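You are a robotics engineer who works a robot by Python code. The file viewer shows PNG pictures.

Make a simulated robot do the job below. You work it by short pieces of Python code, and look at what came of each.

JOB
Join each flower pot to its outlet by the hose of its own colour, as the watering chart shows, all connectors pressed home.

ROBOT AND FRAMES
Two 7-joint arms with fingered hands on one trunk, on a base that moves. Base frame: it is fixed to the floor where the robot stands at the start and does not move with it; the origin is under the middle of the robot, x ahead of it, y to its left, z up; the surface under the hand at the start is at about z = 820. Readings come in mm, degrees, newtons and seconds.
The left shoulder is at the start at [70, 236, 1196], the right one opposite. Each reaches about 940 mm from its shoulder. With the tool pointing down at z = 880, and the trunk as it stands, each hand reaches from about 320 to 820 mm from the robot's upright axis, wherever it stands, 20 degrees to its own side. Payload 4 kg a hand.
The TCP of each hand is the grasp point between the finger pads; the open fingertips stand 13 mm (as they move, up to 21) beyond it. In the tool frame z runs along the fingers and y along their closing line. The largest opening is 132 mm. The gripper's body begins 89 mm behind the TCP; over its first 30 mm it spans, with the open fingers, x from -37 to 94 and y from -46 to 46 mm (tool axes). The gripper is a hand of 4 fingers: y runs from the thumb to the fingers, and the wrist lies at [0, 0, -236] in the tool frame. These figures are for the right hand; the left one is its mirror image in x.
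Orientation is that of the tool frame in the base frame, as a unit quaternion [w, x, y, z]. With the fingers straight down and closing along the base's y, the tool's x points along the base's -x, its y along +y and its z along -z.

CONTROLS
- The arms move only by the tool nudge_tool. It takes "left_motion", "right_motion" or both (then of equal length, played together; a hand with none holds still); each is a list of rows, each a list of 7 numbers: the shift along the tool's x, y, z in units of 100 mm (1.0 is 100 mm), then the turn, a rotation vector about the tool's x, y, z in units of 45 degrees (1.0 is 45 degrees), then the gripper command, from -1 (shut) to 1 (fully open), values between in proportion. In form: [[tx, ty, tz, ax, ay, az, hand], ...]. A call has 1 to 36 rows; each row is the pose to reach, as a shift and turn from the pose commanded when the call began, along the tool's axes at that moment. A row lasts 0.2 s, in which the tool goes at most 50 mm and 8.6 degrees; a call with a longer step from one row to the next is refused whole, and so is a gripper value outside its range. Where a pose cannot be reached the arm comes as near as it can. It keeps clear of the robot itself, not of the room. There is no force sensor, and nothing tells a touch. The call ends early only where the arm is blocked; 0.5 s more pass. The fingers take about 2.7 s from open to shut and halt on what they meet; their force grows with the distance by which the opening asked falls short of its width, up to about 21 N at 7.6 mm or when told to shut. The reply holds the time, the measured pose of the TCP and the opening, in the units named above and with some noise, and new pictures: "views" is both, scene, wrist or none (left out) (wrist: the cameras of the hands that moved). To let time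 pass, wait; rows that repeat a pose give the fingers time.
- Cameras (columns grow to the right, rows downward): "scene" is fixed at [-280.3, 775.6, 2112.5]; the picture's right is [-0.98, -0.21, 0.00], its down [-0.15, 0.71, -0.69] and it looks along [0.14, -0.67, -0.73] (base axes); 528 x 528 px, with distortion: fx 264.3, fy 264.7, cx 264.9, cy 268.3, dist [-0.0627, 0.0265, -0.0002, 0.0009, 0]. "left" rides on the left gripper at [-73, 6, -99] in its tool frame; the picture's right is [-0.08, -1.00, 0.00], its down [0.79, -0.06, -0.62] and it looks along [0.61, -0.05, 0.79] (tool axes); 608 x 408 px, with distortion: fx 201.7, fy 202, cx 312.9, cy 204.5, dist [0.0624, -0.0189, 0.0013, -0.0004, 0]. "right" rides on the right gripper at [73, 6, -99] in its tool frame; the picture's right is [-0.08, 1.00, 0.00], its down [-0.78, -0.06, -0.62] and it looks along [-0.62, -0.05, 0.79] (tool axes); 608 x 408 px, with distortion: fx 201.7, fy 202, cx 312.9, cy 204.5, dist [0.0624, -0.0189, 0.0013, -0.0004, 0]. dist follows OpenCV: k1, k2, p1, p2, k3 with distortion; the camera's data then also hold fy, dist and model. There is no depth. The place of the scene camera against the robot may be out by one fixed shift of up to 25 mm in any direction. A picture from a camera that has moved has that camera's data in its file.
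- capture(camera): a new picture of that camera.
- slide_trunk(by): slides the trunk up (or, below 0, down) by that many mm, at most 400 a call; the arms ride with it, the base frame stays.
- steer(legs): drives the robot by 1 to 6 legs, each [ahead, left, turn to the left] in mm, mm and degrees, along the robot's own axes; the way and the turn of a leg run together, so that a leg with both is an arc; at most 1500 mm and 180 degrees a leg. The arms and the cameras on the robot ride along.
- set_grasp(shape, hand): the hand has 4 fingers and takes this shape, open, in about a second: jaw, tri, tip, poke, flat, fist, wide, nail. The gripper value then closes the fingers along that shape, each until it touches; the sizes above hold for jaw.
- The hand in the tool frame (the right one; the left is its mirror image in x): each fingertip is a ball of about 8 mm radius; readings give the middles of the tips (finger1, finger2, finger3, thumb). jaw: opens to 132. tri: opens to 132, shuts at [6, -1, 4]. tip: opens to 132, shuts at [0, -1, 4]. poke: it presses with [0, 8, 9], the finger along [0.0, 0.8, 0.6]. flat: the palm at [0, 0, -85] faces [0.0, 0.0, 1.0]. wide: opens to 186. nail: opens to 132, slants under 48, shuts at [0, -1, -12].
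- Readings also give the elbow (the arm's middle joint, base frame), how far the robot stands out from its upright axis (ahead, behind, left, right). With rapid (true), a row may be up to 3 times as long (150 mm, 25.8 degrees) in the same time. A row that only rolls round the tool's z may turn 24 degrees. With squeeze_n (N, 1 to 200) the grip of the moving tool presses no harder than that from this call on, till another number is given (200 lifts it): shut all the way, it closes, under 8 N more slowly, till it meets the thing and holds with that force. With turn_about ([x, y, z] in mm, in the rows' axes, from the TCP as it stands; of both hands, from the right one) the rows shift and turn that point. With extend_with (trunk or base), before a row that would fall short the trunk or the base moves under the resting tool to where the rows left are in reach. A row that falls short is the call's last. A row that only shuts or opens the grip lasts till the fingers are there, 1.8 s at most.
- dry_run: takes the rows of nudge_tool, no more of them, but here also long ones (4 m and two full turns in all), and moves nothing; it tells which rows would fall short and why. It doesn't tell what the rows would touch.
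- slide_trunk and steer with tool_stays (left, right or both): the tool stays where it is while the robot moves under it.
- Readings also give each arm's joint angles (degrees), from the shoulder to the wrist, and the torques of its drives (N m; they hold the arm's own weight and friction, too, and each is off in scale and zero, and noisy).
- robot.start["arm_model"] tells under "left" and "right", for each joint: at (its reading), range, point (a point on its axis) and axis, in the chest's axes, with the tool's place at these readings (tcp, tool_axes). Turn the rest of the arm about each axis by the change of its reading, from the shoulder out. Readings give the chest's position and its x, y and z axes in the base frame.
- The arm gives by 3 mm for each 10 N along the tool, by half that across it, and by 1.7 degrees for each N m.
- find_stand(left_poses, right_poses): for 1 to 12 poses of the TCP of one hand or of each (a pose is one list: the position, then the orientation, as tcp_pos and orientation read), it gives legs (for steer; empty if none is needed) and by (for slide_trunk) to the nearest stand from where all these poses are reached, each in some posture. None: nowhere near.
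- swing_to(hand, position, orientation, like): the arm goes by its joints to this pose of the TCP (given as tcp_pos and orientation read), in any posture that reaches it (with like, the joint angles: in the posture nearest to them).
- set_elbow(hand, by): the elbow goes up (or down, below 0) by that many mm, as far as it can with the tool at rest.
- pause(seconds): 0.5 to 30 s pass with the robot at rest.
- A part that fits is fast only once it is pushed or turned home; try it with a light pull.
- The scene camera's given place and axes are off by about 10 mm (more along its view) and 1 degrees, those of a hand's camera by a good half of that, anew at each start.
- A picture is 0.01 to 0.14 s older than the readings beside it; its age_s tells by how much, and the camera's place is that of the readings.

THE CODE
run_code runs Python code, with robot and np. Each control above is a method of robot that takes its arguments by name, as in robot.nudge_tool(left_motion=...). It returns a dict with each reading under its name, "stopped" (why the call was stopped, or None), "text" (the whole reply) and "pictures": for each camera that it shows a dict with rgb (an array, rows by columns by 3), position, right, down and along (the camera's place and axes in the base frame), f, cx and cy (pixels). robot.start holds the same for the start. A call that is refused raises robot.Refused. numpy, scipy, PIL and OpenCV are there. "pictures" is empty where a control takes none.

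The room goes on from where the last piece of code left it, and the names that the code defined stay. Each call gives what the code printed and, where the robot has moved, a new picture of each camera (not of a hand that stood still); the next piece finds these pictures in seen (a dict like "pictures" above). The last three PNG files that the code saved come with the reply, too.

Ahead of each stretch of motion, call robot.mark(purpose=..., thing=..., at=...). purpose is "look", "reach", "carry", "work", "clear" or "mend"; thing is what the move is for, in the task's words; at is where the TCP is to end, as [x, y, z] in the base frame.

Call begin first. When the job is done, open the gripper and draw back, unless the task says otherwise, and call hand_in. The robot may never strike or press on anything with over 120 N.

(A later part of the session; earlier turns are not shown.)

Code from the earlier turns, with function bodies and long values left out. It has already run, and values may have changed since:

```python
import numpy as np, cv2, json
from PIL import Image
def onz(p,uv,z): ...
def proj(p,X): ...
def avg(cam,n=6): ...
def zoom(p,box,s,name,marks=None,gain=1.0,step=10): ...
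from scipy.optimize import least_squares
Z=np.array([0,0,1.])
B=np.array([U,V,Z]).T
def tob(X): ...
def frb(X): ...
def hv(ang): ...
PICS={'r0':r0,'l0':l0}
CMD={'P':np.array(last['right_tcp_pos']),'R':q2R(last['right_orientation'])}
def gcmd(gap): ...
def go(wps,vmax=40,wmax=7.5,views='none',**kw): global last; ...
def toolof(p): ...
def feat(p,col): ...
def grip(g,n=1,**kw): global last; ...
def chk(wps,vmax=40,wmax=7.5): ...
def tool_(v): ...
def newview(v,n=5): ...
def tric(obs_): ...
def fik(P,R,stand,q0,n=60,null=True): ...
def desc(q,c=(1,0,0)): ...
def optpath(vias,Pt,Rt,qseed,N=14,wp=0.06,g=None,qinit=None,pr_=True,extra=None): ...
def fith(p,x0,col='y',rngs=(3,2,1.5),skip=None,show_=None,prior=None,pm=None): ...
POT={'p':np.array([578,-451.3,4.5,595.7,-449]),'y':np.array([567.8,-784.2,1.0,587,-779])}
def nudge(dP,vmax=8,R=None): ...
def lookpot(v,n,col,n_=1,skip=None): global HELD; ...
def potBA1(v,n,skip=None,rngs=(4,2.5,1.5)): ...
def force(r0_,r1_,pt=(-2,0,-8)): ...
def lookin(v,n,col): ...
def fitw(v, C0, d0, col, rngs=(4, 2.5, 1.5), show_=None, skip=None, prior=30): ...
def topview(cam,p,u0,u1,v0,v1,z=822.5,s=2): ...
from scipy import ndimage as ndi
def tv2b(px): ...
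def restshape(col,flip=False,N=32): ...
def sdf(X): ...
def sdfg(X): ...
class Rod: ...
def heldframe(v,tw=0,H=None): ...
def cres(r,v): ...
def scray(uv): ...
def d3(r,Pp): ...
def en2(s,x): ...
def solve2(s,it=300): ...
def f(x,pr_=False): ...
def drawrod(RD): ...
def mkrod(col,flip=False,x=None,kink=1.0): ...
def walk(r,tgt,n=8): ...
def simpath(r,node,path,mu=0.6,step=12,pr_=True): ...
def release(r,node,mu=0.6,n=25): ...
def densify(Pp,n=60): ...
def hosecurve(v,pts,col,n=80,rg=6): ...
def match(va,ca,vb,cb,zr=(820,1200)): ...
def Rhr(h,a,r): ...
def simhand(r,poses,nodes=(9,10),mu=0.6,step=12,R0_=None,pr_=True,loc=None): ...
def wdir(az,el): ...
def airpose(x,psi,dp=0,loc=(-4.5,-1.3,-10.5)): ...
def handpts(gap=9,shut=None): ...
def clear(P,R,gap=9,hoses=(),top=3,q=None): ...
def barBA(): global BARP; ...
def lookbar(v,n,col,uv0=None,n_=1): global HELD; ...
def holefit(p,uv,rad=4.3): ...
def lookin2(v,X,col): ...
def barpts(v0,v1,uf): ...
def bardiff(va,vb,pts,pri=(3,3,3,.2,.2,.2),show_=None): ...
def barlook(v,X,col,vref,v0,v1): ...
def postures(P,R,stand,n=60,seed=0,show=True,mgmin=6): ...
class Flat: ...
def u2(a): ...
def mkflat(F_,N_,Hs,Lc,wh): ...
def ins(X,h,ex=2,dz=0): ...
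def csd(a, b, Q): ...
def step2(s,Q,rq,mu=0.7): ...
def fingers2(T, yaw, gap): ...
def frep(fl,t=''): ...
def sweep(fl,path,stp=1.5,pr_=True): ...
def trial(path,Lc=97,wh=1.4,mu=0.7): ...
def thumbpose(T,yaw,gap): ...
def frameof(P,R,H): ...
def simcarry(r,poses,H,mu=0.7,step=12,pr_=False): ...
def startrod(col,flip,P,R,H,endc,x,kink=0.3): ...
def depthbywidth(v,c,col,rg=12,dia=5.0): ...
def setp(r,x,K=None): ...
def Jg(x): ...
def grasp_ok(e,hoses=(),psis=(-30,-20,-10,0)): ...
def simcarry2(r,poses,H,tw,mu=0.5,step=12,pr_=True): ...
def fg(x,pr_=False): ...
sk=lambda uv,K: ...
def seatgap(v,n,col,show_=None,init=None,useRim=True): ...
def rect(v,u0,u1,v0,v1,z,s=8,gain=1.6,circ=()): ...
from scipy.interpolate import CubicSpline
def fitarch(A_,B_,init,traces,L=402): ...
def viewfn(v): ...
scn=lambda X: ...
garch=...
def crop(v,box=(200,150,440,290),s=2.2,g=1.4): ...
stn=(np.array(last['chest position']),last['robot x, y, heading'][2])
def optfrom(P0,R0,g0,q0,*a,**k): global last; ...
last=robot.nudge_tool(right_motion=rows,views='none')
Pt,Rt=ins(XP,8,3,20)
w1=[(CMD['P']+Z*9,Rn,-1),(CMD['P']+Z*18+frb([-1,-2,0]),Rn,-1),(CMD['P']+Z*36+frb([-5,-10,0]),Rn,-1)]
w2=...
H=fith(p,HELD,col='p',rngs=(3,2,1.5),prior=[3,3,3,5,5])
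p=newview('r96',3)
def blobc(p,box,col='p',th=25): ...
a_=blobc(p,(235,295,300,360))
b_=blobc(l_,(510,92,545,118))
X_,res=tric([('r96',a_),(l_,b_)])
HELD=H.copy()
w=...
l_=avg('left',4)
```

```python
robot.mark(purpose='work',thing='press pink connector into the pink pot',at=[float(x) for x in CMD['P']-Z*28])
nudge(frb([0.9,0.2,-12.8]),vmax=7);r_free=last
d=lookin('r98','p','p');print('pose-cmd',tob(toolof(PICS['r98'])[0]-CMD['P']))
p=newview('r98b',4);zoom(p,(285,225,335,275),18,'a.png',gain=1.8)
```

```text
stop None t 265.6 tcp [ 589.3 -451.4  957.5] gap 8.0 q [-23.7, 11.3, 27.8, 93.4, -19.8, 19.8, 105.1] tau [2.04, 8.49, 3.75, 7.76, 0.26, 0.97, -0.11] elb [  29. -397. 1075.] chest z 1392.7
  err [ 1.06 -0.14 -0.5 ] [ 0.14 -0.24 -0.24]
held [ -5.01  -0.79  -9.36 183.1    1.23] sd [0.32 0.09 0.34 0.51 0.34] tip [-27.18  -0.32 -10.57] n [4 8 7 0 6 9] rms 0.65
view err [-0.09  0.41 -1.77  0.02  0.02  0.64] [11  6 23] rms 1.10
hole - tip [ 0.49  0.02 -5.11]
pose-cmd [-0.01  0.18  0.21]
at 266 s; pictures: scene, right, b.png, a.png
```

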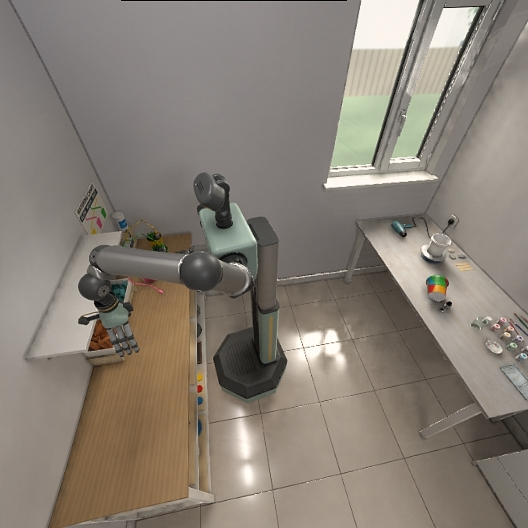

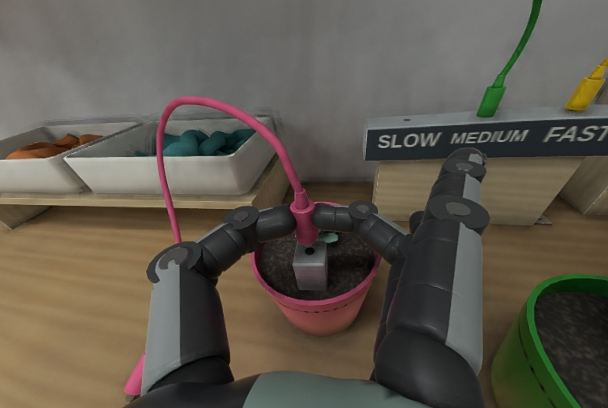

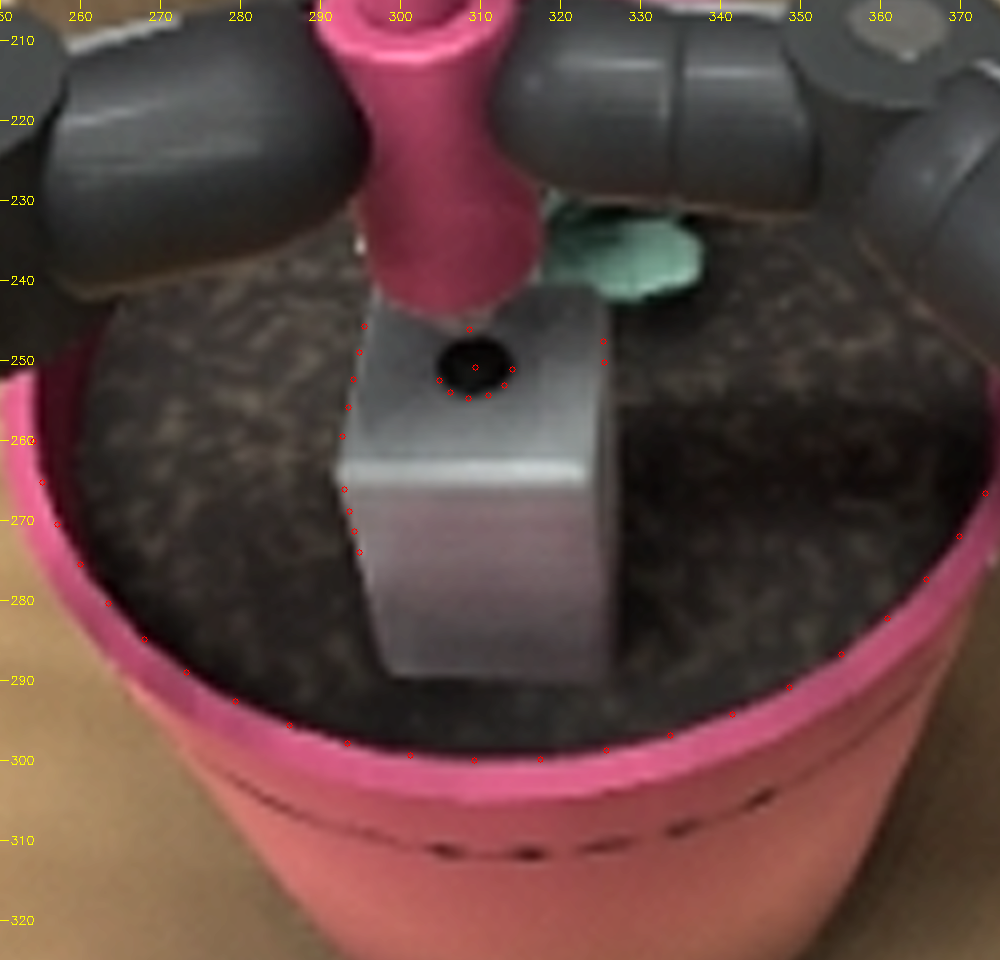

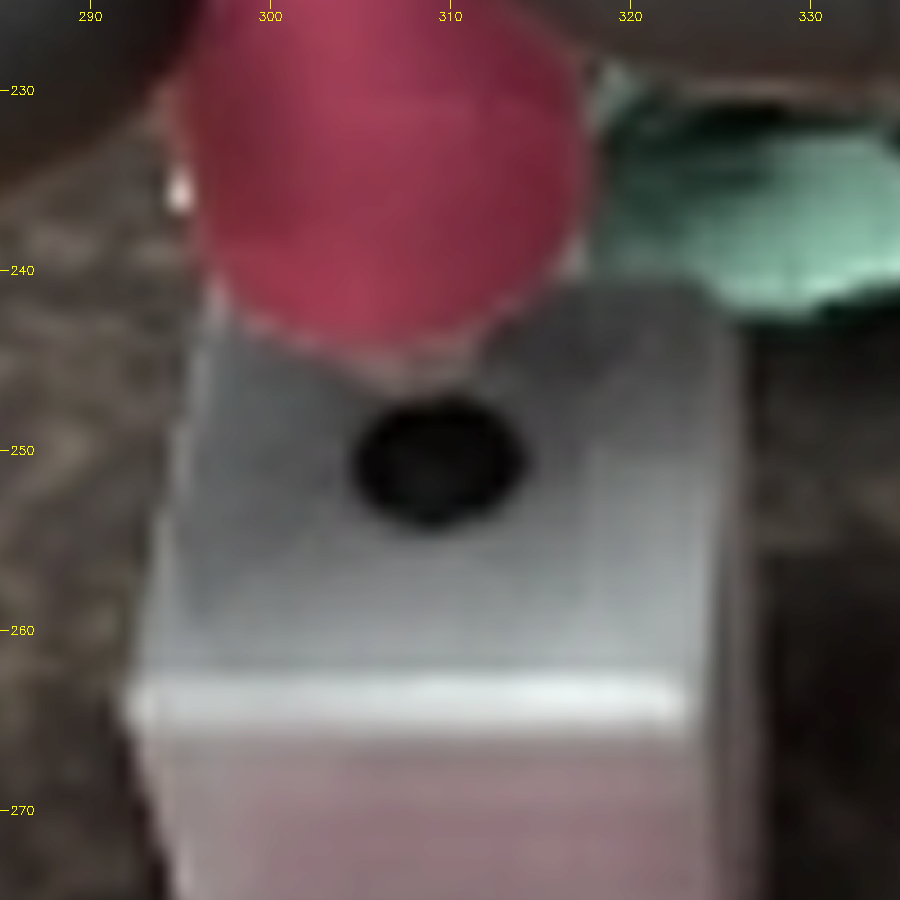

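```python
nudge(hv(8)*-0.5-Z*9.5,vmax=5);force(r_free,last)
d=lookin('r99','p','p')
```

```text
stop None t 266.4 tcp [ 589.6 -451.4  948.5] gap 8.0 q [-23.2, 11.4, 27.4, 91.6, -19.7, 21.0, 104.4] tau [1.35, 7.21, 2.67, 5.96, -0.15, 0.12, -0.07] elb [  31. -399. 1072.] chest z 1392.3
  err [ 1.91 -0.01 -0.  ] [ 0.03 -0.38 -0.48]
force on hand [-1.6 -0.7  4. ]
held [ -5.66  -0.85  -8.83 185.4    2.12] sd [0.48 0.12 0.46 0.8  0.35] tip [-27.76  -0.03 -10.92] n [7 1 3 0 6 9] rms 0.97
view err [-0.19 -0.03 -0.91 -0.    0.01  0.04] [ 5  0 23] rms 0.84
hole - tip [1.21 0.04 2.71]
at 267 s; pictures: scene, right, b.png
```

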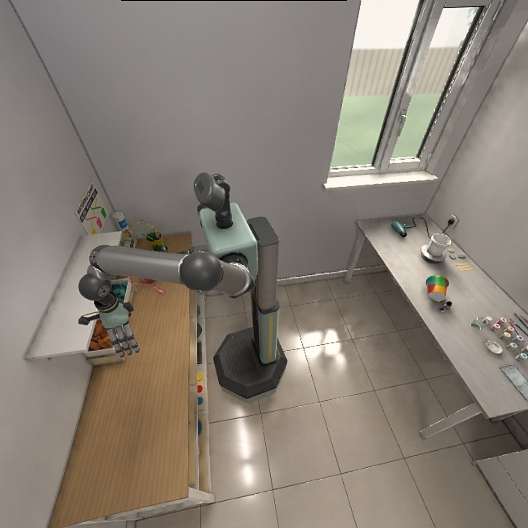

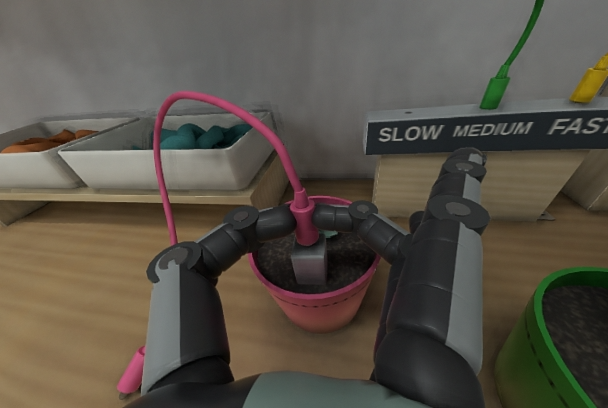

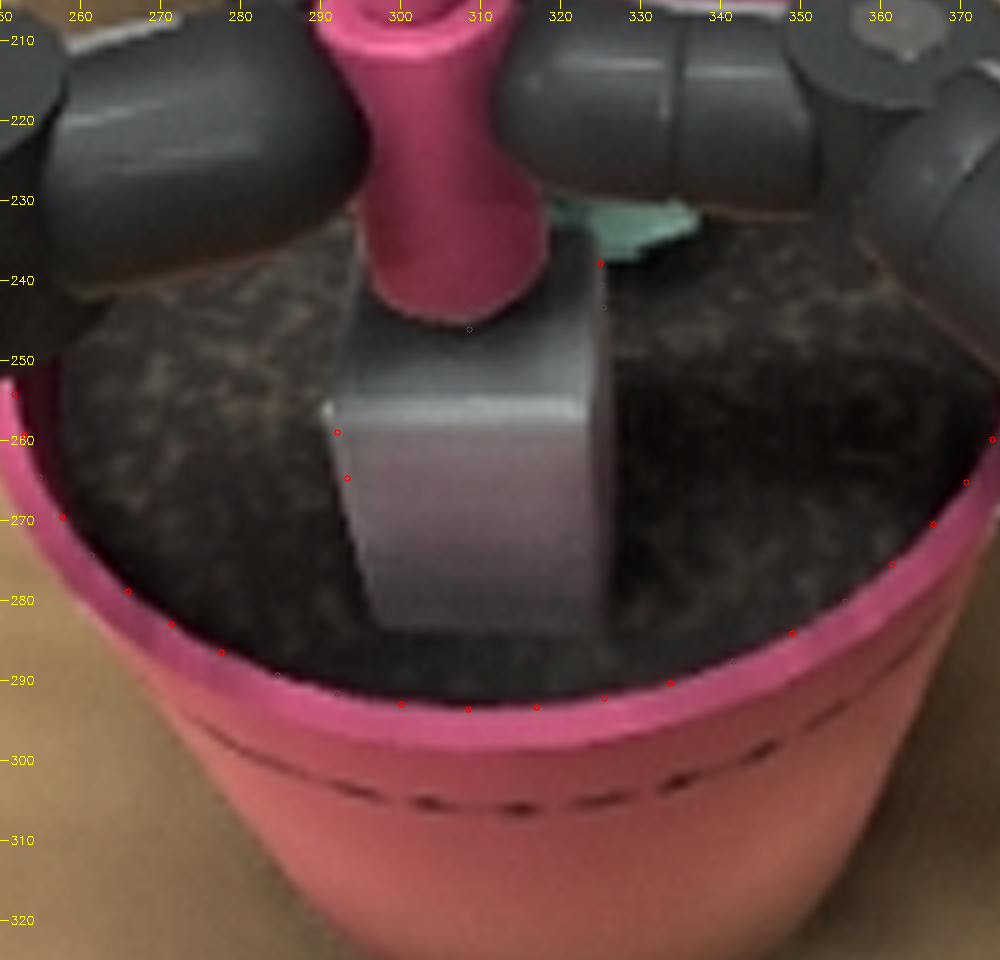

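```python
nudge(hv(8)*-1.3-Z*9,vmax=5);force(r_free,last)
d=lookin('r100','p','p')
```

```text
stop None t 267.6 tcp [ 587.6 -450.8  943.3] gap 8.0 q [-22.8, 11.5, 27.1, 90.2, -19.6, 22.1, 103.8] tau [-0.62, 6.54, 2.0, 4.0, -0.6, -0.84, -0.05] elb [  31. -398. 1072.] chest z 1392.3
  err [1.15 0.73 3.8 ] [-0.14 -0.44 -0.45]
force on hand [-1.5 -1.1  8.2]
held [ -5.05  -0.81  -8.87 183.91   1.74] sd [0.33 0.09 0.34 0.54 0.39] tip [-27.2   -0.13 -10.39] n [4 8 8 0 4 9] rms 0.71
view err [-0.43  0.04 -0.83  0.02  0.03  0.5 ] [ 7  0 21] rms 0.98
hole - tip [1.02 0.36 8.71]
at 268 s; pictures: scene, right, b.png
```

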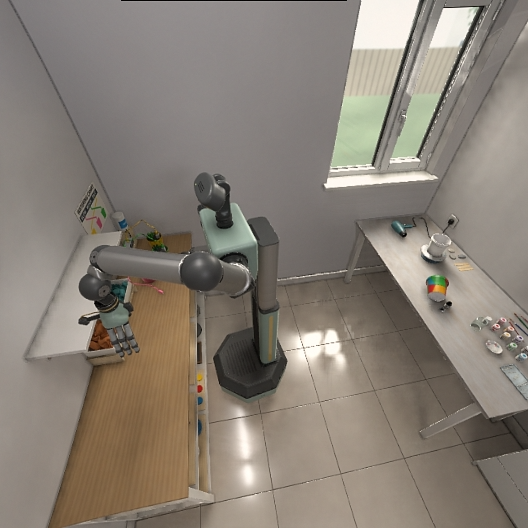

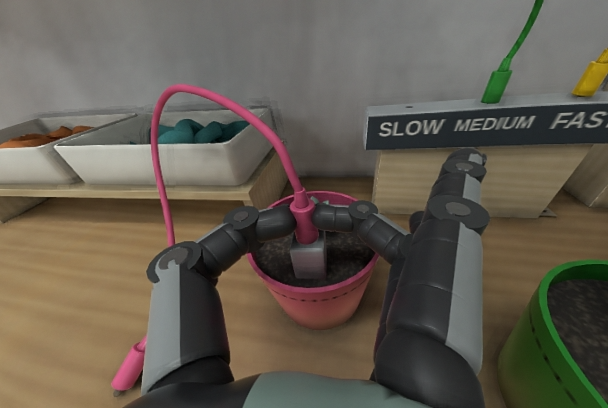

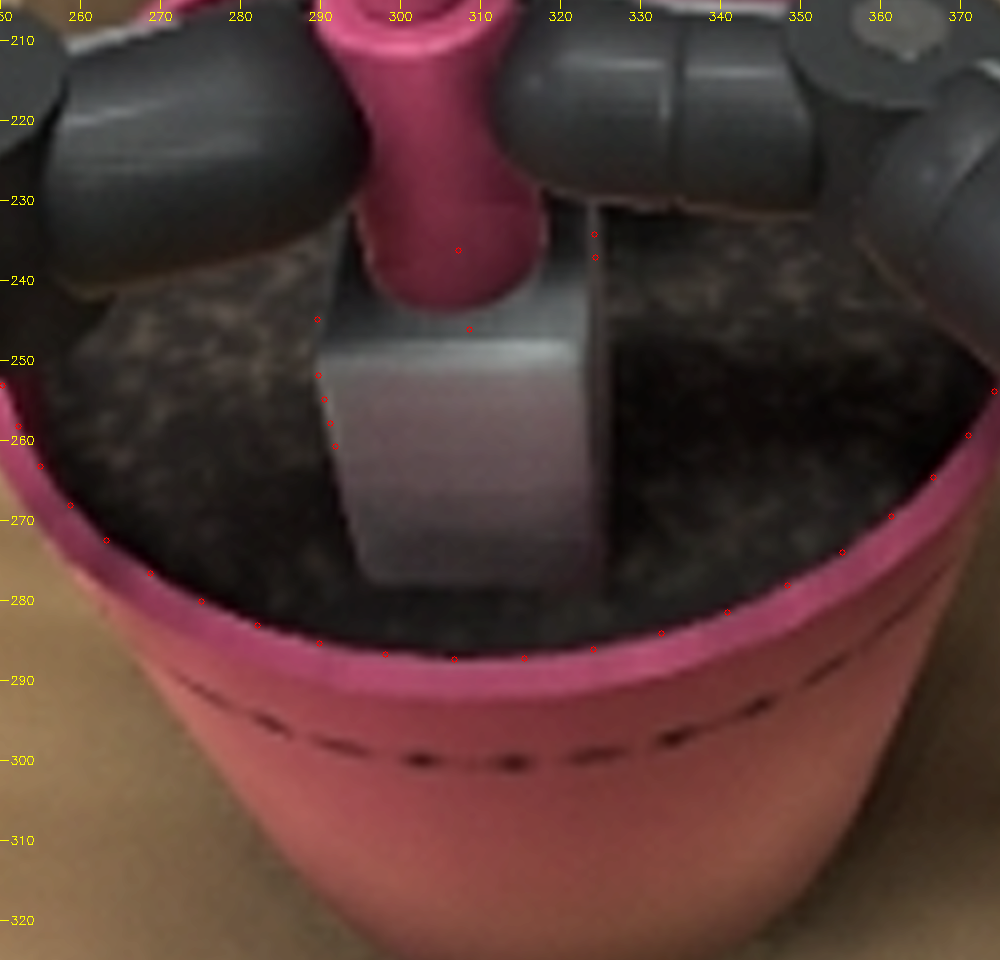

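```python
nudge(hv(8)*-0.5-Z*7,vmax=5);force(r_free,last);e1=last['right_tcp_pos'][2]-CMD['P'][2]
d=lookin('r101','p','p')
nudge(Z*(e1+6.0),vmax=6);force(r_free,last)
d=lookin('r102','p','p')
cp_=POT['p']
ims=[rect(v,int(cp_[0])-22,int(cp_[0])+23,int(cp_[1])-22,int(cp_[1])+23,924.13,6,gain=1.6,circ=[(cp_[0],cp_[1],7.12)]) for v in ('r99','r100','r101','r102')]
Image.fromarray(np.hstack(ims)).save('a.png')
```

```text
stop None t 268.3 tcp [ 587.4 -452.3  941.8] gap 8.1 q [-22.5, 11.5, 26.9, 89.4, -19.5, 22.8, 103.5] tau [-2.63, 4.68, -1.15, -0.5, -1.34, -2.74, -0.14] elb [  36. -396. 1071.] chest z 1392.9
  err [ 1.42 -0.74  9.3 ] [-0.27 -0.83 -0.4 ]
t: 268.3
left_tcp_pos: [267.7, 444.2, 1362.1]
left_orientation: [0.0, -0.287, 0.958, 0.0]
left_finger_gap: 131.8
left_shape: jaw
left_fingertips: [[-23.4, 73.8, 5.3], [0.1, 73.6, 4.9], [22.9, 73.5, 4.8], [0.0, -76.7, 4.1]]
left_joint angles: [-18.9, 146.1, 35.0, 104.0, -76.1, 50.5, -132.0]
left_joint torques: [11.53, 7.11, 5.31, -3.64, 0.23, 0.07, -0.06]
left_elbow: [-27.9, 384.1, 1668.0]
right_tcp_pos: [718.7, -181.9, 941.8]
right_orientation: [-0.191, 0.677, 0.187, 0.686]
right_finger_gap: 8.1
right_shape: nail
right_fingertips: [[23.7, 86.7, -0.2], [0.1, 11.1, -11.4], [-23.2, 77.7, 3.7], [0
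force on hand [-4.8 -2.4 17.4]
held [ -4.59  -0.83  -8.54 183.02   1.53] sd [0.36 0.09 0.37 0.52 0.36] tip [-26.76  -0.24  -9.71] n [7 8 8 0 3 9] rms 0.63
view err [ 0.03  0.57 -0.47  0.    0.04  0.27] [ 7  0 21] rms 0.87
hole - tip [0.36 0.2  9.61]
stop None t 269.3 tcp [ 587.2 -452.3  945.4] gap 7.9 q [-23.3, 11.2, 27.5, 91.3, -19.9, 21.3, 104.2] tau [4.64, 10.3, 5.67, 10.2, 0.55, 2.36, -0.02] elb [  31. -396. 1071.] chest z 1391.9
  err [ 1.24 -0.66 -2.4 ] [-0.   -0.05 -0.24]
force on hand [ 2.1  0.2 -6.1]
held [ -5.61  -0.97  -8.48 182.15   0.65] sd [0.38 0.15 0.4  0.54 0.57] tip [-27.8   -0.72  -9.31] n [4 6 8 0 3 9] rms 0.84
view err [-1.9  -0.21 -2.58  0.01  0.02  0.25] [ 6  0 21] rms 0.96
hole - tip [1.09 0.06 8.02]
at 269 s; pictures: scene, right, b.png, a.png
```

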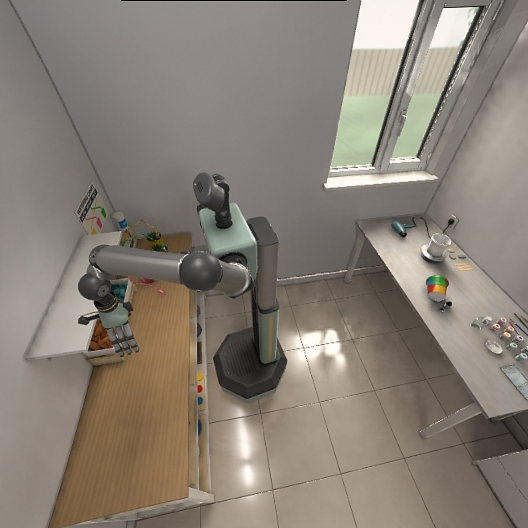

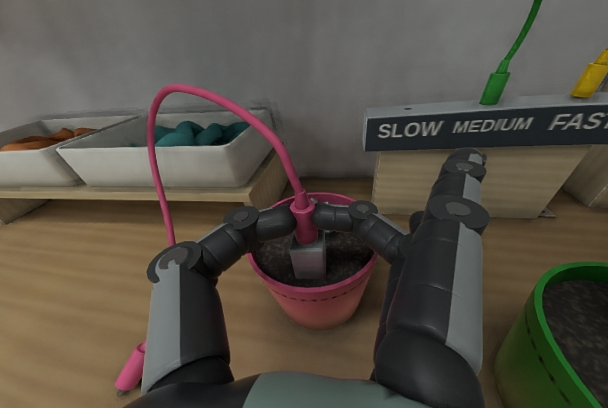

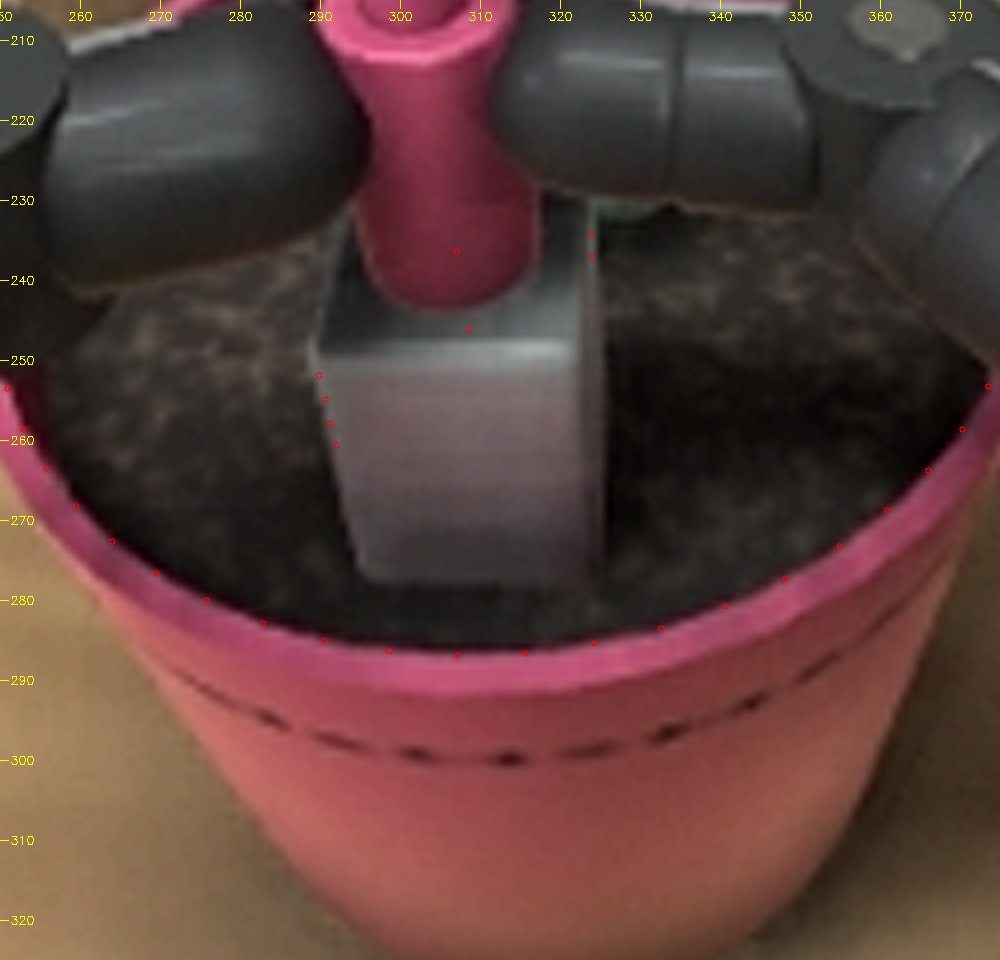

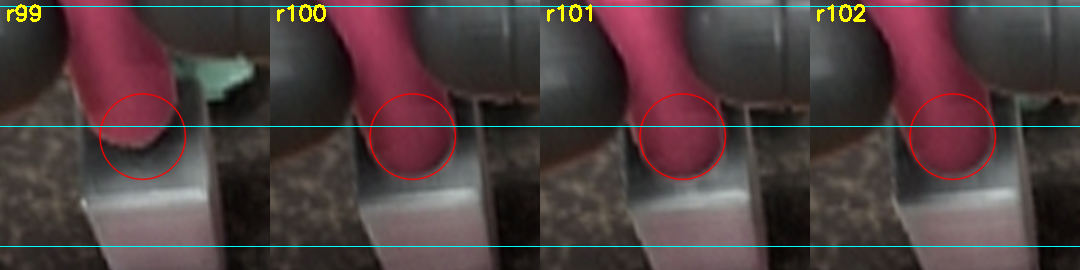

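```python
nudge(-Z*13,vmax=7);force(r_free,last);e1=last['right_tcp_pos'][2]-CMD['P'][2]
P0=CMD['P']+Z*(e1+1.0);R0=CMD['R'];Pb=P0-hv(8)*52+Z*14
robot.mark(purpose='clear',thing='pink connector in the pink pot',at=[float(x) for x in Pb])
go([(P0,R0,gcmd(14))],vmax=8);force(r_free,last);grip(gcmd(30))
go([(P0-hv(8)*22+Z*3,R0,gcmd(30)),(Pb,R0,gcmd(30))],vmax=18)
p=newview('r103',4);zoom(p,(0,0,608,408),1.8,'a.png',gain=1.3,step=40)
seatgap('r103','p','p',show_='b.png')
l_=avg('left',5);PICS['l103']=l_;zoom(l_,(508,60,608,130),10,'c.png',gain=1.2,step=10)
```

```text
stop None t 270.1 tcp [ 587.5 -453.9  943. ] gap 7.7 q [-22.6, 11.5, 27.2, 89.4, -19.8, 23.0, 103.5] tau [-0.76, 6.94, 1.02, 2.22, -0.58, -1.66, -0.16] elb [  33. -395. 1072.] chest z 1392.6
  err [ 1.51 -2.3   8.2 ] [-0.05 -1.03 -0.48]
t: 270.1
left_tcp_pos: [267.0, 445.6, 1362.9]
left_orientation: [0.0, -0.287, 0.958, -0.001]
left_finger_gap: 131.8
left_shape: jaw
left_fingertips: [[-23.4, 73.8, 5.3], [0.1, 73.6, 4.9], [22.9, 73.5, 4.8], [0.0, -76.7, 4.1]]
left_joint angles: [-18.7, 146.0, 35.0, 104.2, -76.1, 50.5, -131.9]
left_joint torques: [11.63, 7.25, 4.95, -3.96, 0.29, 0.08, -0.1]
left_elbow: [-28.6, 386.6, 1662.5]
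right_tcp_pos: [719.4, -183.3, 943.0]
right_orientation: [-0.192, 0.676, 0.185, 0.687]
right_finger_gap: 7.7
right_shape: nail
right_fingertips: [[23.7, 86.7, -0.2], [0.0, 10.5, -10.8], [-23.2, 77.7, 3.7], 
force on hand [-4.7 -0.8 12. ]
stop None t 271.0 tcp [ 586.4 -452.9  943. ] gap 11.5 q [-23.2, 11.3, 27.5, 90.9, -20.0, 21.6, 104.1] tau [2.82, 8.51, 4.1, 7.94, 0.28, 1.17, -0.15] elb [  30. -397. 1069.] chest z 1391.4
  err [ 0.42 -1.28 -1.  ] [ 0.07 -0.14 -0.3 ]
force on hand [ 0.2  0.  -0.8]
stop None t 272.2 tcp [ 586.2 -452.8  943.1] gap 29.7 q [-23.2, 11.3, 27.5, 90.8, -20.0, 21.7, 104.1] tau [2.03, 8.55, 3.84, 7.76, 0.13, 0.9, -0.1] elb [  30. -397. 1069.] chest z 1391.5
[[22.6, 99.8, -10.2], [0.0, 22.9, -12.0], [-22.6, 102.5, -12.4], [0.3, -25.3, -12.7]]
stop None t 273.4 tcp [ 533.6 -459.8  958. ] gap 29.8 q [-31.0, 9.0, 30.7, 97.9, -21.1, 23.0, 105.6] tau [0.14, 7.77, 4.03, 6.93, 0.22, 0.98, -0.14] elb [ -18. -394. 1087.] chest z 1392.1
  err [-0.87 -0.95 -0.  ] [ 0.08 -0.06 -0.47]
r103 p gap -0.21 +- 0.52 view [ 2.34  0.85 -4.67] [12  0 13] [25 13  7  0  0  9] rms 0.88
at 273 s; pictures: scene, right, a.png, b.png, c.png
```

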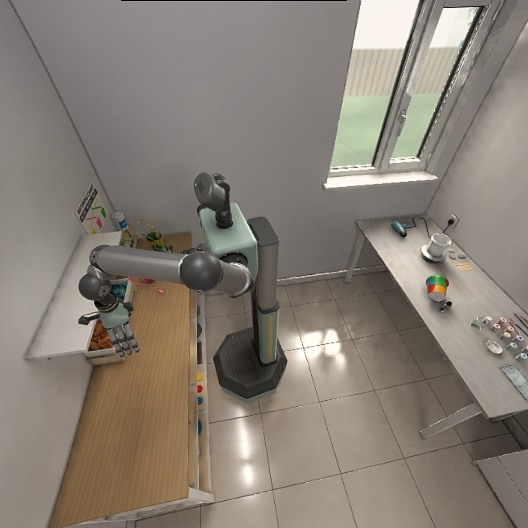

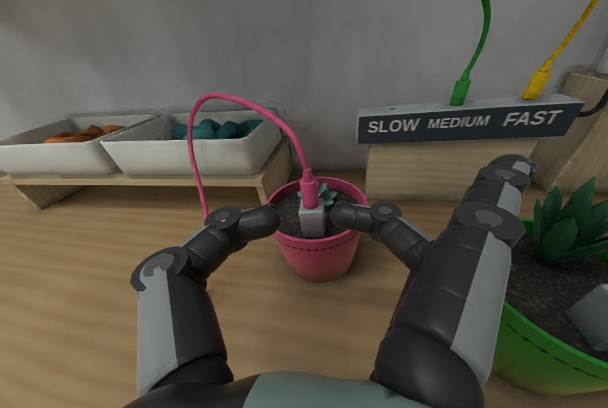

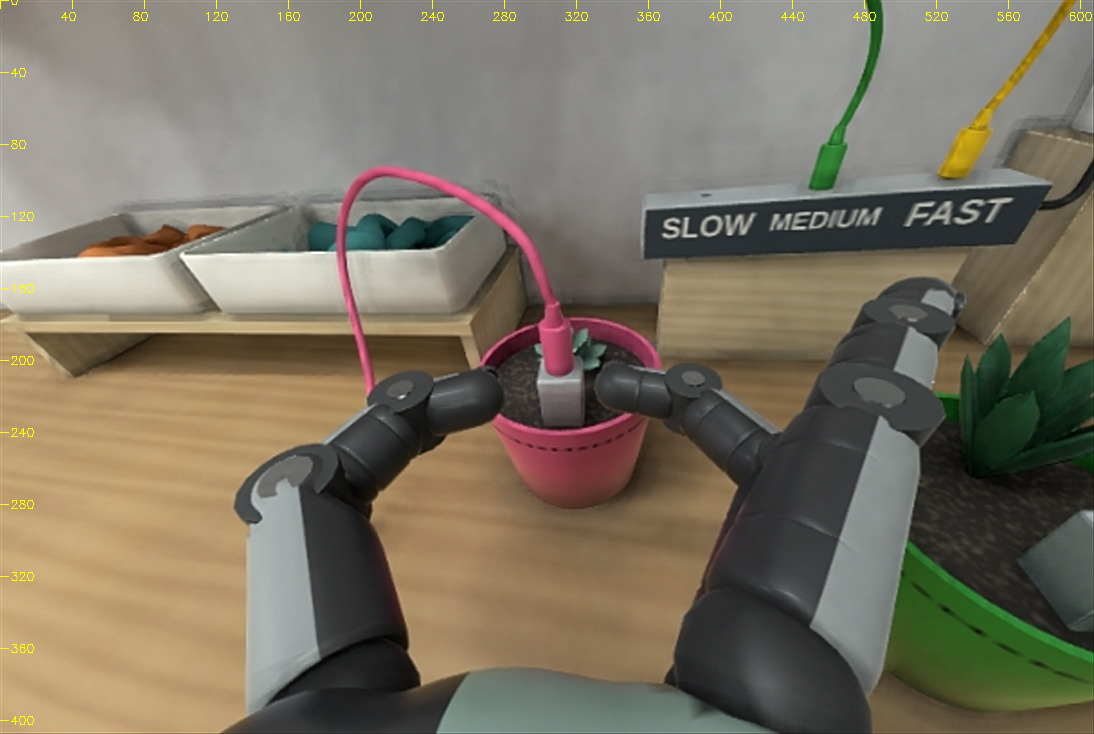

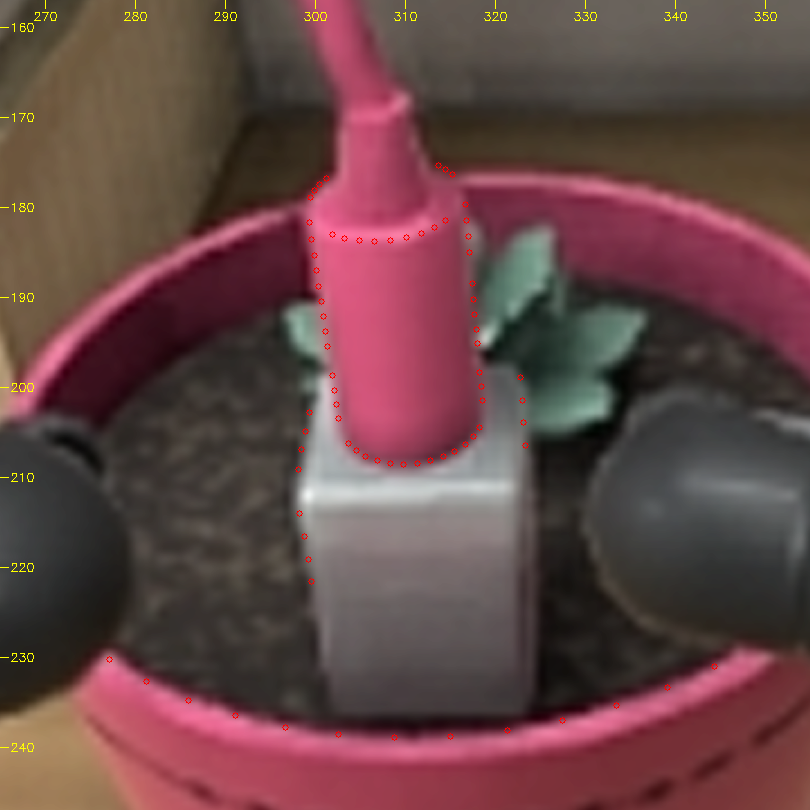

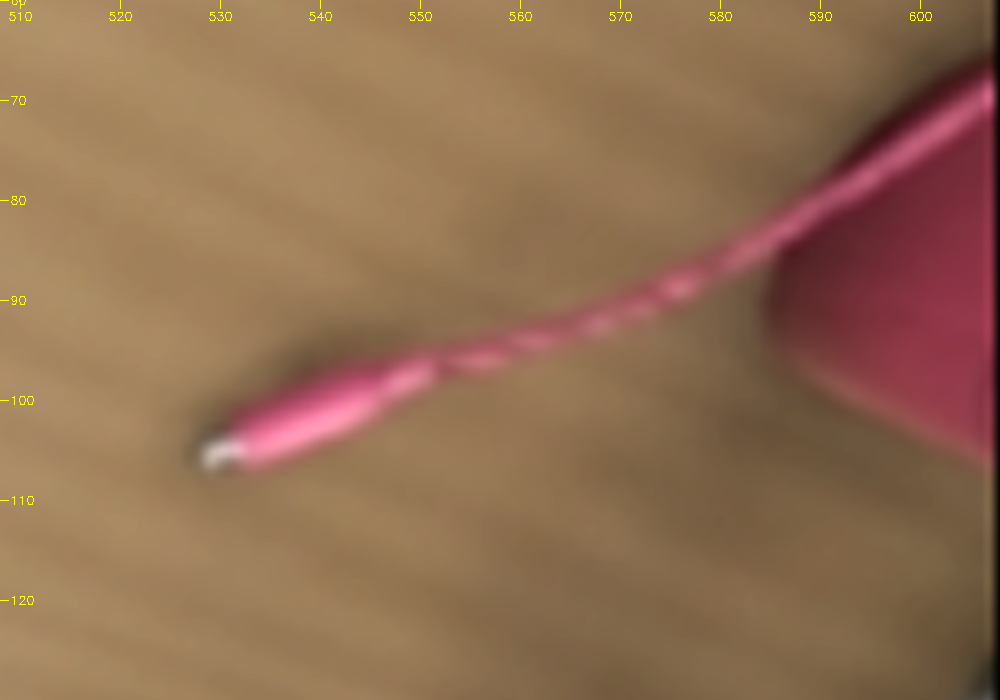

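```python
zoom(PICS['r101'],(100,325,160,405),10,'a.png',gain=1.5,step=10)
l_=PICS['l103']
tip_=tob(onz(l_,(529.5,105.5),822.7));print('pin tip (left cam)',tip_)
X_,res=tric([('r101',(127,369)),(l_,(539.3,101.5))]);print(tob(X_),res)
for az,el in ((140,-35),(160,-35),(180,-35)):
    xf=fitw('r101',tob(X_),[az,el],'p',rngs=(6,4,2.5,1.5),show_='b.png',skip=lambda uv,K:uv[:,0]>141)
print(proj(l_,[frb(xf[:3]),frb(xf[:3])+wdir(*xf[3:])*19.7,frb(xf[:3])-wdir(*xf[3:])*22]),tob(frb(xf[:3])+wdir(*xf[3:])*19.7))
```

```text
pin tip (left cam) [ 504.61 -307.04  822.7 ]
[ 517.95 -313.16  833.26] [1.0, 1.0]
code65:6: RuntimeWarning: invalid value encountered in arccos
  w=C-O;wp=w-d*(w@d);D=np.linalg.norm(wp);e1=-wp/D;e2=np.cross(d,e1);a0=np.arccos(R/D);wn=w/np.linalg.norm(w)
free [ 518.87 -318.    837.78  153.39  -34.16] sd [0.15 1.01 1.16 0.65 0.3 ] [21 13  4  9  2  4] rms 0.68
free [ 518.93 -318.28  838.04  153.86  -33.64] sd [0.14 0.96 1.1  0.66 0.3 ] [21 13  4  9  1  6] rms 0.67
free [ 519.   -306.02  823.69  186.02  -11.21] sd [0.13 0.89 1.04 0.74 0.89] [15  7  4  4  0  4] rms 1.51
[[534.22  99.96]
 [527.49 107.12]
 [542.09  91.54]] [ 499.78 -308.05  819.86]
at 273 s; pictures: a.png, b.png
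```

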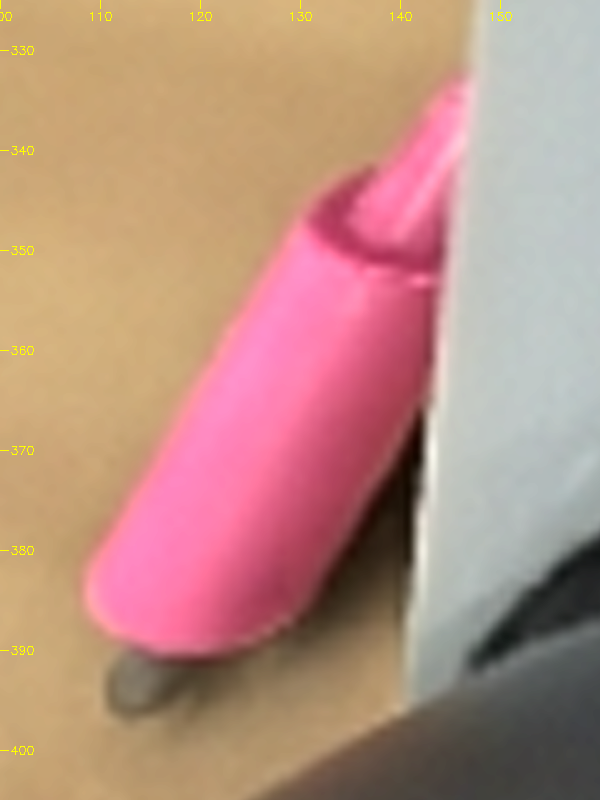

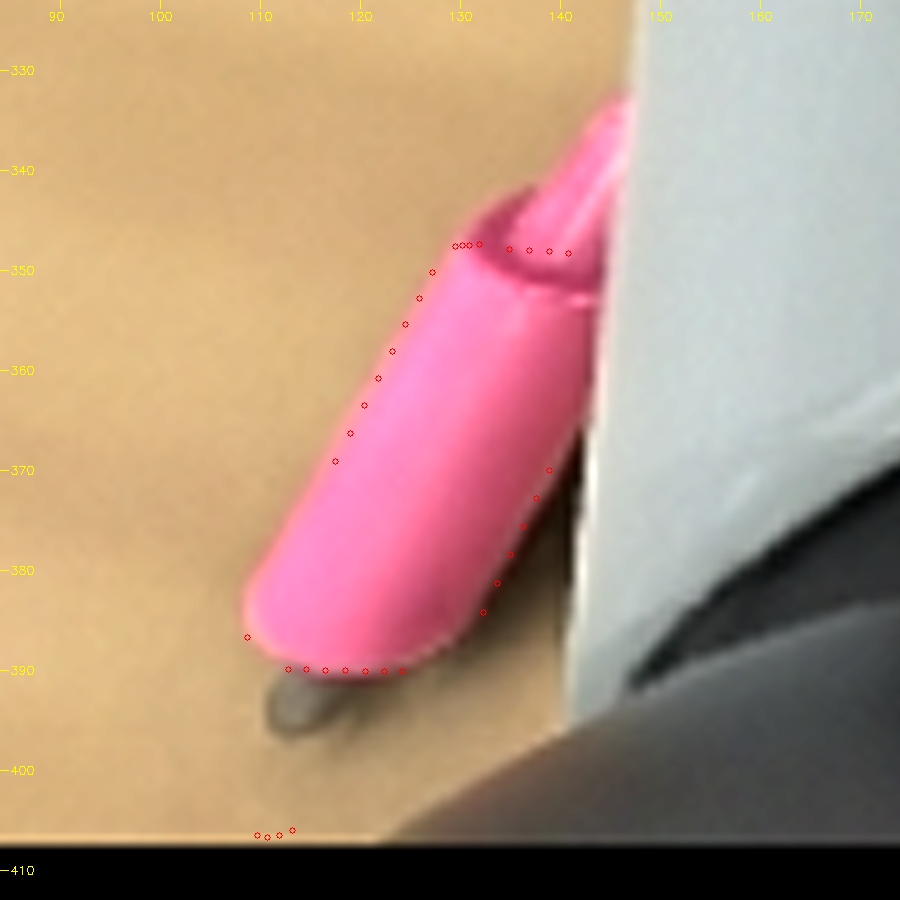

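```python
xf=np.array([519,-314.5,833.5,154,-33.6])
tp=[(207,220),(198,185),(191,145),(192,112),(201,99),(215,95),(240,101),(265,112),(288,130),(300,152)]
def fitloop(A_,dA,B_,dB,init,traces,L=402):
    t=np.linspace(0,1,len(init)+2);tt=np.linspace(0,1,200)
    def cur(x): return CubicSpline(t,np.vstack([A_,x.reshape(-1,3),B_]),bc_type=((1,np.array(dA)*L),(1,np.array(dB)*L)))(tt)
    def f(x):
        C=cur(x);ds=np.linalg.norm(np.diff(C,axis=0),axis=1);r=[(ds*199-L)/L*3,np.diff(C,2,axis=0).ravel()*2]
        for fn,pts,w in traces:
            q,okk=fn(C@B.T);q=q[okk];a,b=q[:-1],q[1:];ab=b-a;pts=np.array(pts,float)
            s=np.clip(((pts[:,None]-a)*ab).sum(2)/((ab**2).sum(1)+1e-9),0,1);r.append(np.linalg.norm(pts[:,None]-(a+s[...,None]*ab),axis=2).min(1)*w)
        return np.concatenate(r)
    s=least_squares(f,np.array(init,float).ravel());print('cost',s.cost);return cur(s.x)
dfree=tob(wdir(*xf[3:]))
ploop=fitloop(xf[:3]-dfree*22,-dfree,[578.3,-451.7,959],[0,0,-1],[(575,-335,890),(605,-340,935),(625,-345,985),(620,-375,1025),(600,-415,1030),(583,-445,1005)],
  [(viewfn('r103'),tp,0.5),(viewfn('r102'),[(172,240),(162,200),(153,150),(156,105),(172,88),(200,92),(240,110),(275,140),(295,180)],0.5),(lambda X:(proj(l_,X),np.ones(len(X),bool)),[(557,96),(570,91.5),(585,84),(605,70)],1)])
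print(ploop[::14].round())
for psi in (-6,-12):
    Pg,Rg=airpose(xf,psi,0,loc=(-4.5,-1,-9.5));q,e,mg,J=fik(Pg,Rg,stn,[-10,-10,20,105,10,-50,80]);print(psi,desc(q),round(mg));print('  ',clear(Pg,Rg,28,[ploop[15:]],4,q),clear(Pg,Rg,9,[],2))
Pg,Rg=airpose(xf,-10,0,loc=(-4.5,-1,-9.5));Pp=Pg-Rg[:,2]*28
w,Q=optpath([(500,-440,965),(485,-370,935)],Pp,Rg,q,N=10,wp=0.08)
for (P,R,g),q in zip(w,Q): print(tob(P).round(),clear(P,R,30,[ploop[15:],garch],3,q))
chk(w,30);
```

```text
cost 10.957293187240383
[[ 535. -323.  846.]
 [ 556. -331.  865.]
 [ 577. -332.  887.]
 [ 598. -324.  906.]
 [ 617. -313.  926.]
 [ 634. -307.  953.]
 [ 645. -313.  979.]
 [ 649. -333.  998.]
 [ 640. -356. 1009.]
 [ 617. -368. 1015.]
 [ 590. -379. 1017.]
 [ 574. -401. 1017.]
 [ 569. -427. 1010.]
 [ 573. -445.  991.]
 [ 578. -452.  965.]]
-6 [ -7.  10. -21. 100.  65. -62.  86.] tcp [ 525. -321.  828.] z az -37 el -56 pin az 154 el -34 elbow [ 114. -345. 1047.] j5 [ 354. -199. 1016.] j6 [ 419. -242. 1024.] 19
   [('bench', 6, [-23, 103, -12]), ('hose0', 42, [0, -24, -13]), ('ppot', 68, [23, 103, -12]), ('psock', 79, [23, 103, -12])] [('bench', -9, [-23, 78, 4]), ('ppot', 59, [23, 78, 4])]
-12 [ -4.  -5. -11.  95.  74. -50.  66.] tcp [ 525. -322.  828.] z az -47 el -55 pin az 154 el -34 elbow [ 122. -262. 1045.] j5 [ 384. -159. 1027.] j6 [ 431. -221. 1021.] 10
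   [('bench', 7, [0, -46, -20]), ('hose0', 42, [0, -24, -13]), ('ppot', 72, [23, 103, -12]), ('psock', 83, [23, 103, -12])] [('bench', -2, [-23, 78, 4]), ('ppot', 62, [23, 78, 4])]
[-36.   9.  25. 105. -10.  14. 107.] tcp [ 525. -453.  959.] z az 3 el -5 pin az -156 el -85 elbow [ -42. -397. 1100.] j5 [ 215. -461. 1002.] j6 [ 289. -464.  978.] y [ 0. -1.  0.]
[-40.  11.  19. 112.   1.   5. 107.] tcp [ 514. -448.  962.] z az -3 el -9 pin az -161 el -80 elbow [ -59. -405. 1113.] j5 [ 205. -431. 1017.] j6 [ 281. -437.  999.] y [-0.  -1.   0.1]
[-42.  13.  12. 117.  12.  -5. 106.] tcp [ 504. -441.  963.] z az -8 el -13 pin az -167 el -76 elbow [ -66. -416. 1123.] j5 [ 200. -400. 1031.] j6 [ 277. -409. 1018.] y [-0.1 -1.   0.1]
[-42.  15.   5. 121.  22. -14. 103.] tcp [ 497. -426.  958.] z az -12 el -18 pin az -174 el -71 elbow [ -63. -423. 1124.] j5 [ 200. -367. 1040.] j6 [ 278. -377. 1033.] y [-0.2 -1.   0.1]
[-40.  16.  -3. 123.  32. -23.  98.] tcp [ 491. -405.  950.] z az -16 el -24 pin az 179 el -65 elbow [ -50. -425. 1116.] j5 [ 206. -331. 1047.] j6 [ 283. -345. 1045.] y [-0.2 -1.   0.1]
[-36.  17. -10. 124.  42. -32.  93.] tcp [ 488. -384.  940.] z az -19 el -29 pin az 174 el -60 elbow [ -31. -419. 1103.] j5 [ 218. -296. 1053.] j6 [ 294. -316. 1056.] y [-0.3 -1.   0.1]
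[-30.  15. -15. 123.  51. -39.  86.] tcp [ 489. -365.  925.] z az -23 el -35 pin az 170 el -54 elbow [  -6. -401. 1084.] j5 [ 238. -262. 1055.] j6 [ 311. -290. 1061.] y [-0.3 -0.9  0.1]
[-23.  11. -18. 118.  60. -45.  79.] tcp [ 496. -348.  901.] z az -28 el -41 pin az 166 el -48 elbow [  27. -368. 1064.] j5 [ 270. -227. 1051.] j6 [ 338. -265. 1057.] y [-0.4 -0.9  0.1]
[-15.   3. -16. 111.  68. -49.  69.] tcp [ 507. -335.  876.] z az -35 el -47 pin az 161 el -41 elbow [  64. -318. 1049.] j5 [ 317. -192. 1048.] j6 [ 375. -244. 1050.] y [-0.4 -0.9  0.1]
[ -6.  -9. -10. 102.  76. -49.  58.] tcp [ 514. -310.  851.] z az -44 el -55 pin az 154 el -34 elbow [ 106. -242. 1048.] j5 [ 373. -151. 1054.] j6 [ 416. -216. 1045.] err 0.0
[ 525. -453.  958.] [('gpot', 29, [-23, 103, -12]), ('hose1', 43, [23, 103, -12]), ('gplant', 47, [-23, 103, -12])]
[ 514. -447.  961.] [('gpot', 41, [-23, 103, -12]), ('hose1', 55, [23, 103, -12]), ('gsock', 61, [-23, 103, -12])]
[ 505. -440.  962.] [('gpot', 55, [-23, 103, -12]), ('hose1', 70, [23, 103, -12]), ('ppot', 71, [0, -24, -13])]
[ 497. -425.  958.] [('gpot', 72, [-23, 103, -12]), ('ppot', 76, [0, -24, -13]), ('hose0', 84, [0, 22, -12])]
[ 491. -405.  949.] [('ppot', 79, [0, 22, -12]), ('psock', 91, [0, 22, -12]), ('gpot', 92, [-23, 103, -12])]
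[ 488. -384.  940.] [('ppot', 83, [0, 22, -12]), ('hose0', 94, [0, -46, -20]), ('psock', 98, [0, 22, -12])]
[ 489. -364.  925.] [('hose0', 82, [0, -39, -18]), ('ppot', 86, [0, 22, -12]), ('bench', 96, [-23, 103, -12])]
[ 496. -348.  901.] [('hose0', 63, [0, -24, -13]), ('bench', 76, [-23, 103, -12]), ('ppot', 79, [23, 103, -12])]
[ 507. -335.  875.] [('hose0', 44, [0, -24, -13]), ('bench', 54, [0, -24, -13]), ('ppot', 72, [23, 103, -12])]
10 rows: every row is in reach
at 273 s; pictures: scene
```

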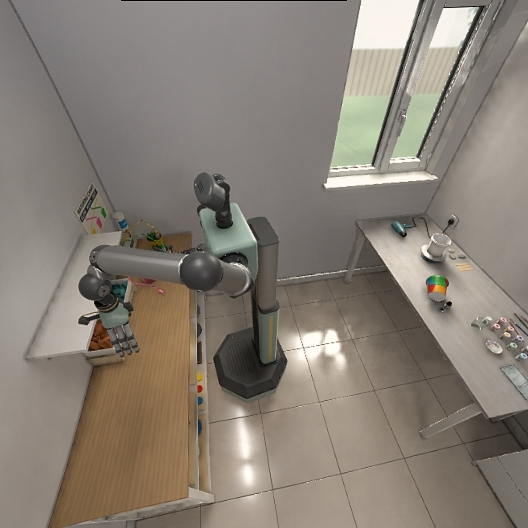

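```python
Pg,Rg=airpose(xf,-12,0,loc=(-4.5,-1,-9.5));Pp=Pg-Rg[:,2]*28
w,Q=optpath([(500,-440,965),(485,-370,935)],Pp,Rg,[-7,5,-18,100,66,-56,76],N=10,wp=0.08,g=gcmd(28),pr_=False)
r=chk(w+[(Pg,Rg,gcmd(28))],30)
if 'every row' in r['text']:
    robot.mark(purpose='reach',thing='free connector of the pink hose',at=[float(x) for x in Pg])
    go(w,vmax=30)
    p=newview('r104',4);xf2=fitw('r104',xf[:3],xf[3:],'p',rngs=(7,4,2.5,1.5),show_='a.png');zoom(p,(0,0,608,408),1.8,'b.png',gain=1.3,step=40)
    print('tip',tob(frb(xf2[:3])+wdir(*xf2[3:])*19.7),'pose-cmd',tob(tool_('r104')[0]-CMD['P']))
```

```text
11 rows: every row is in reach
stop None t 277.7 tcp [ 516.2 -310.5  851. ] gap 29.5 q [-4.2, -8.2, -10.9, 100.3, 79.3, -47.9, 57.0] tau [7.56, -0.61, -1.08, 7.19, -0.6, 0.43, -0.03] elb [ 120. -242. 1049.] chest z 1391.4
  err [ 1.71 -1.41 -0.24] [-0.23 -0.17 -0.16]
free [ 518.98 -312.71  834.86  154.5   -33.1 ] sd [0.08 0.05 0.59 0.28 0.6 ] [28 13  8  6  6  9] rms 0.70
tip [ 504.09 -305.6   824.1 ] pose-cmd [ 2.13 -0.88 -0.59]
at 278 s; pictures: scene, right, a.png, b.png
```

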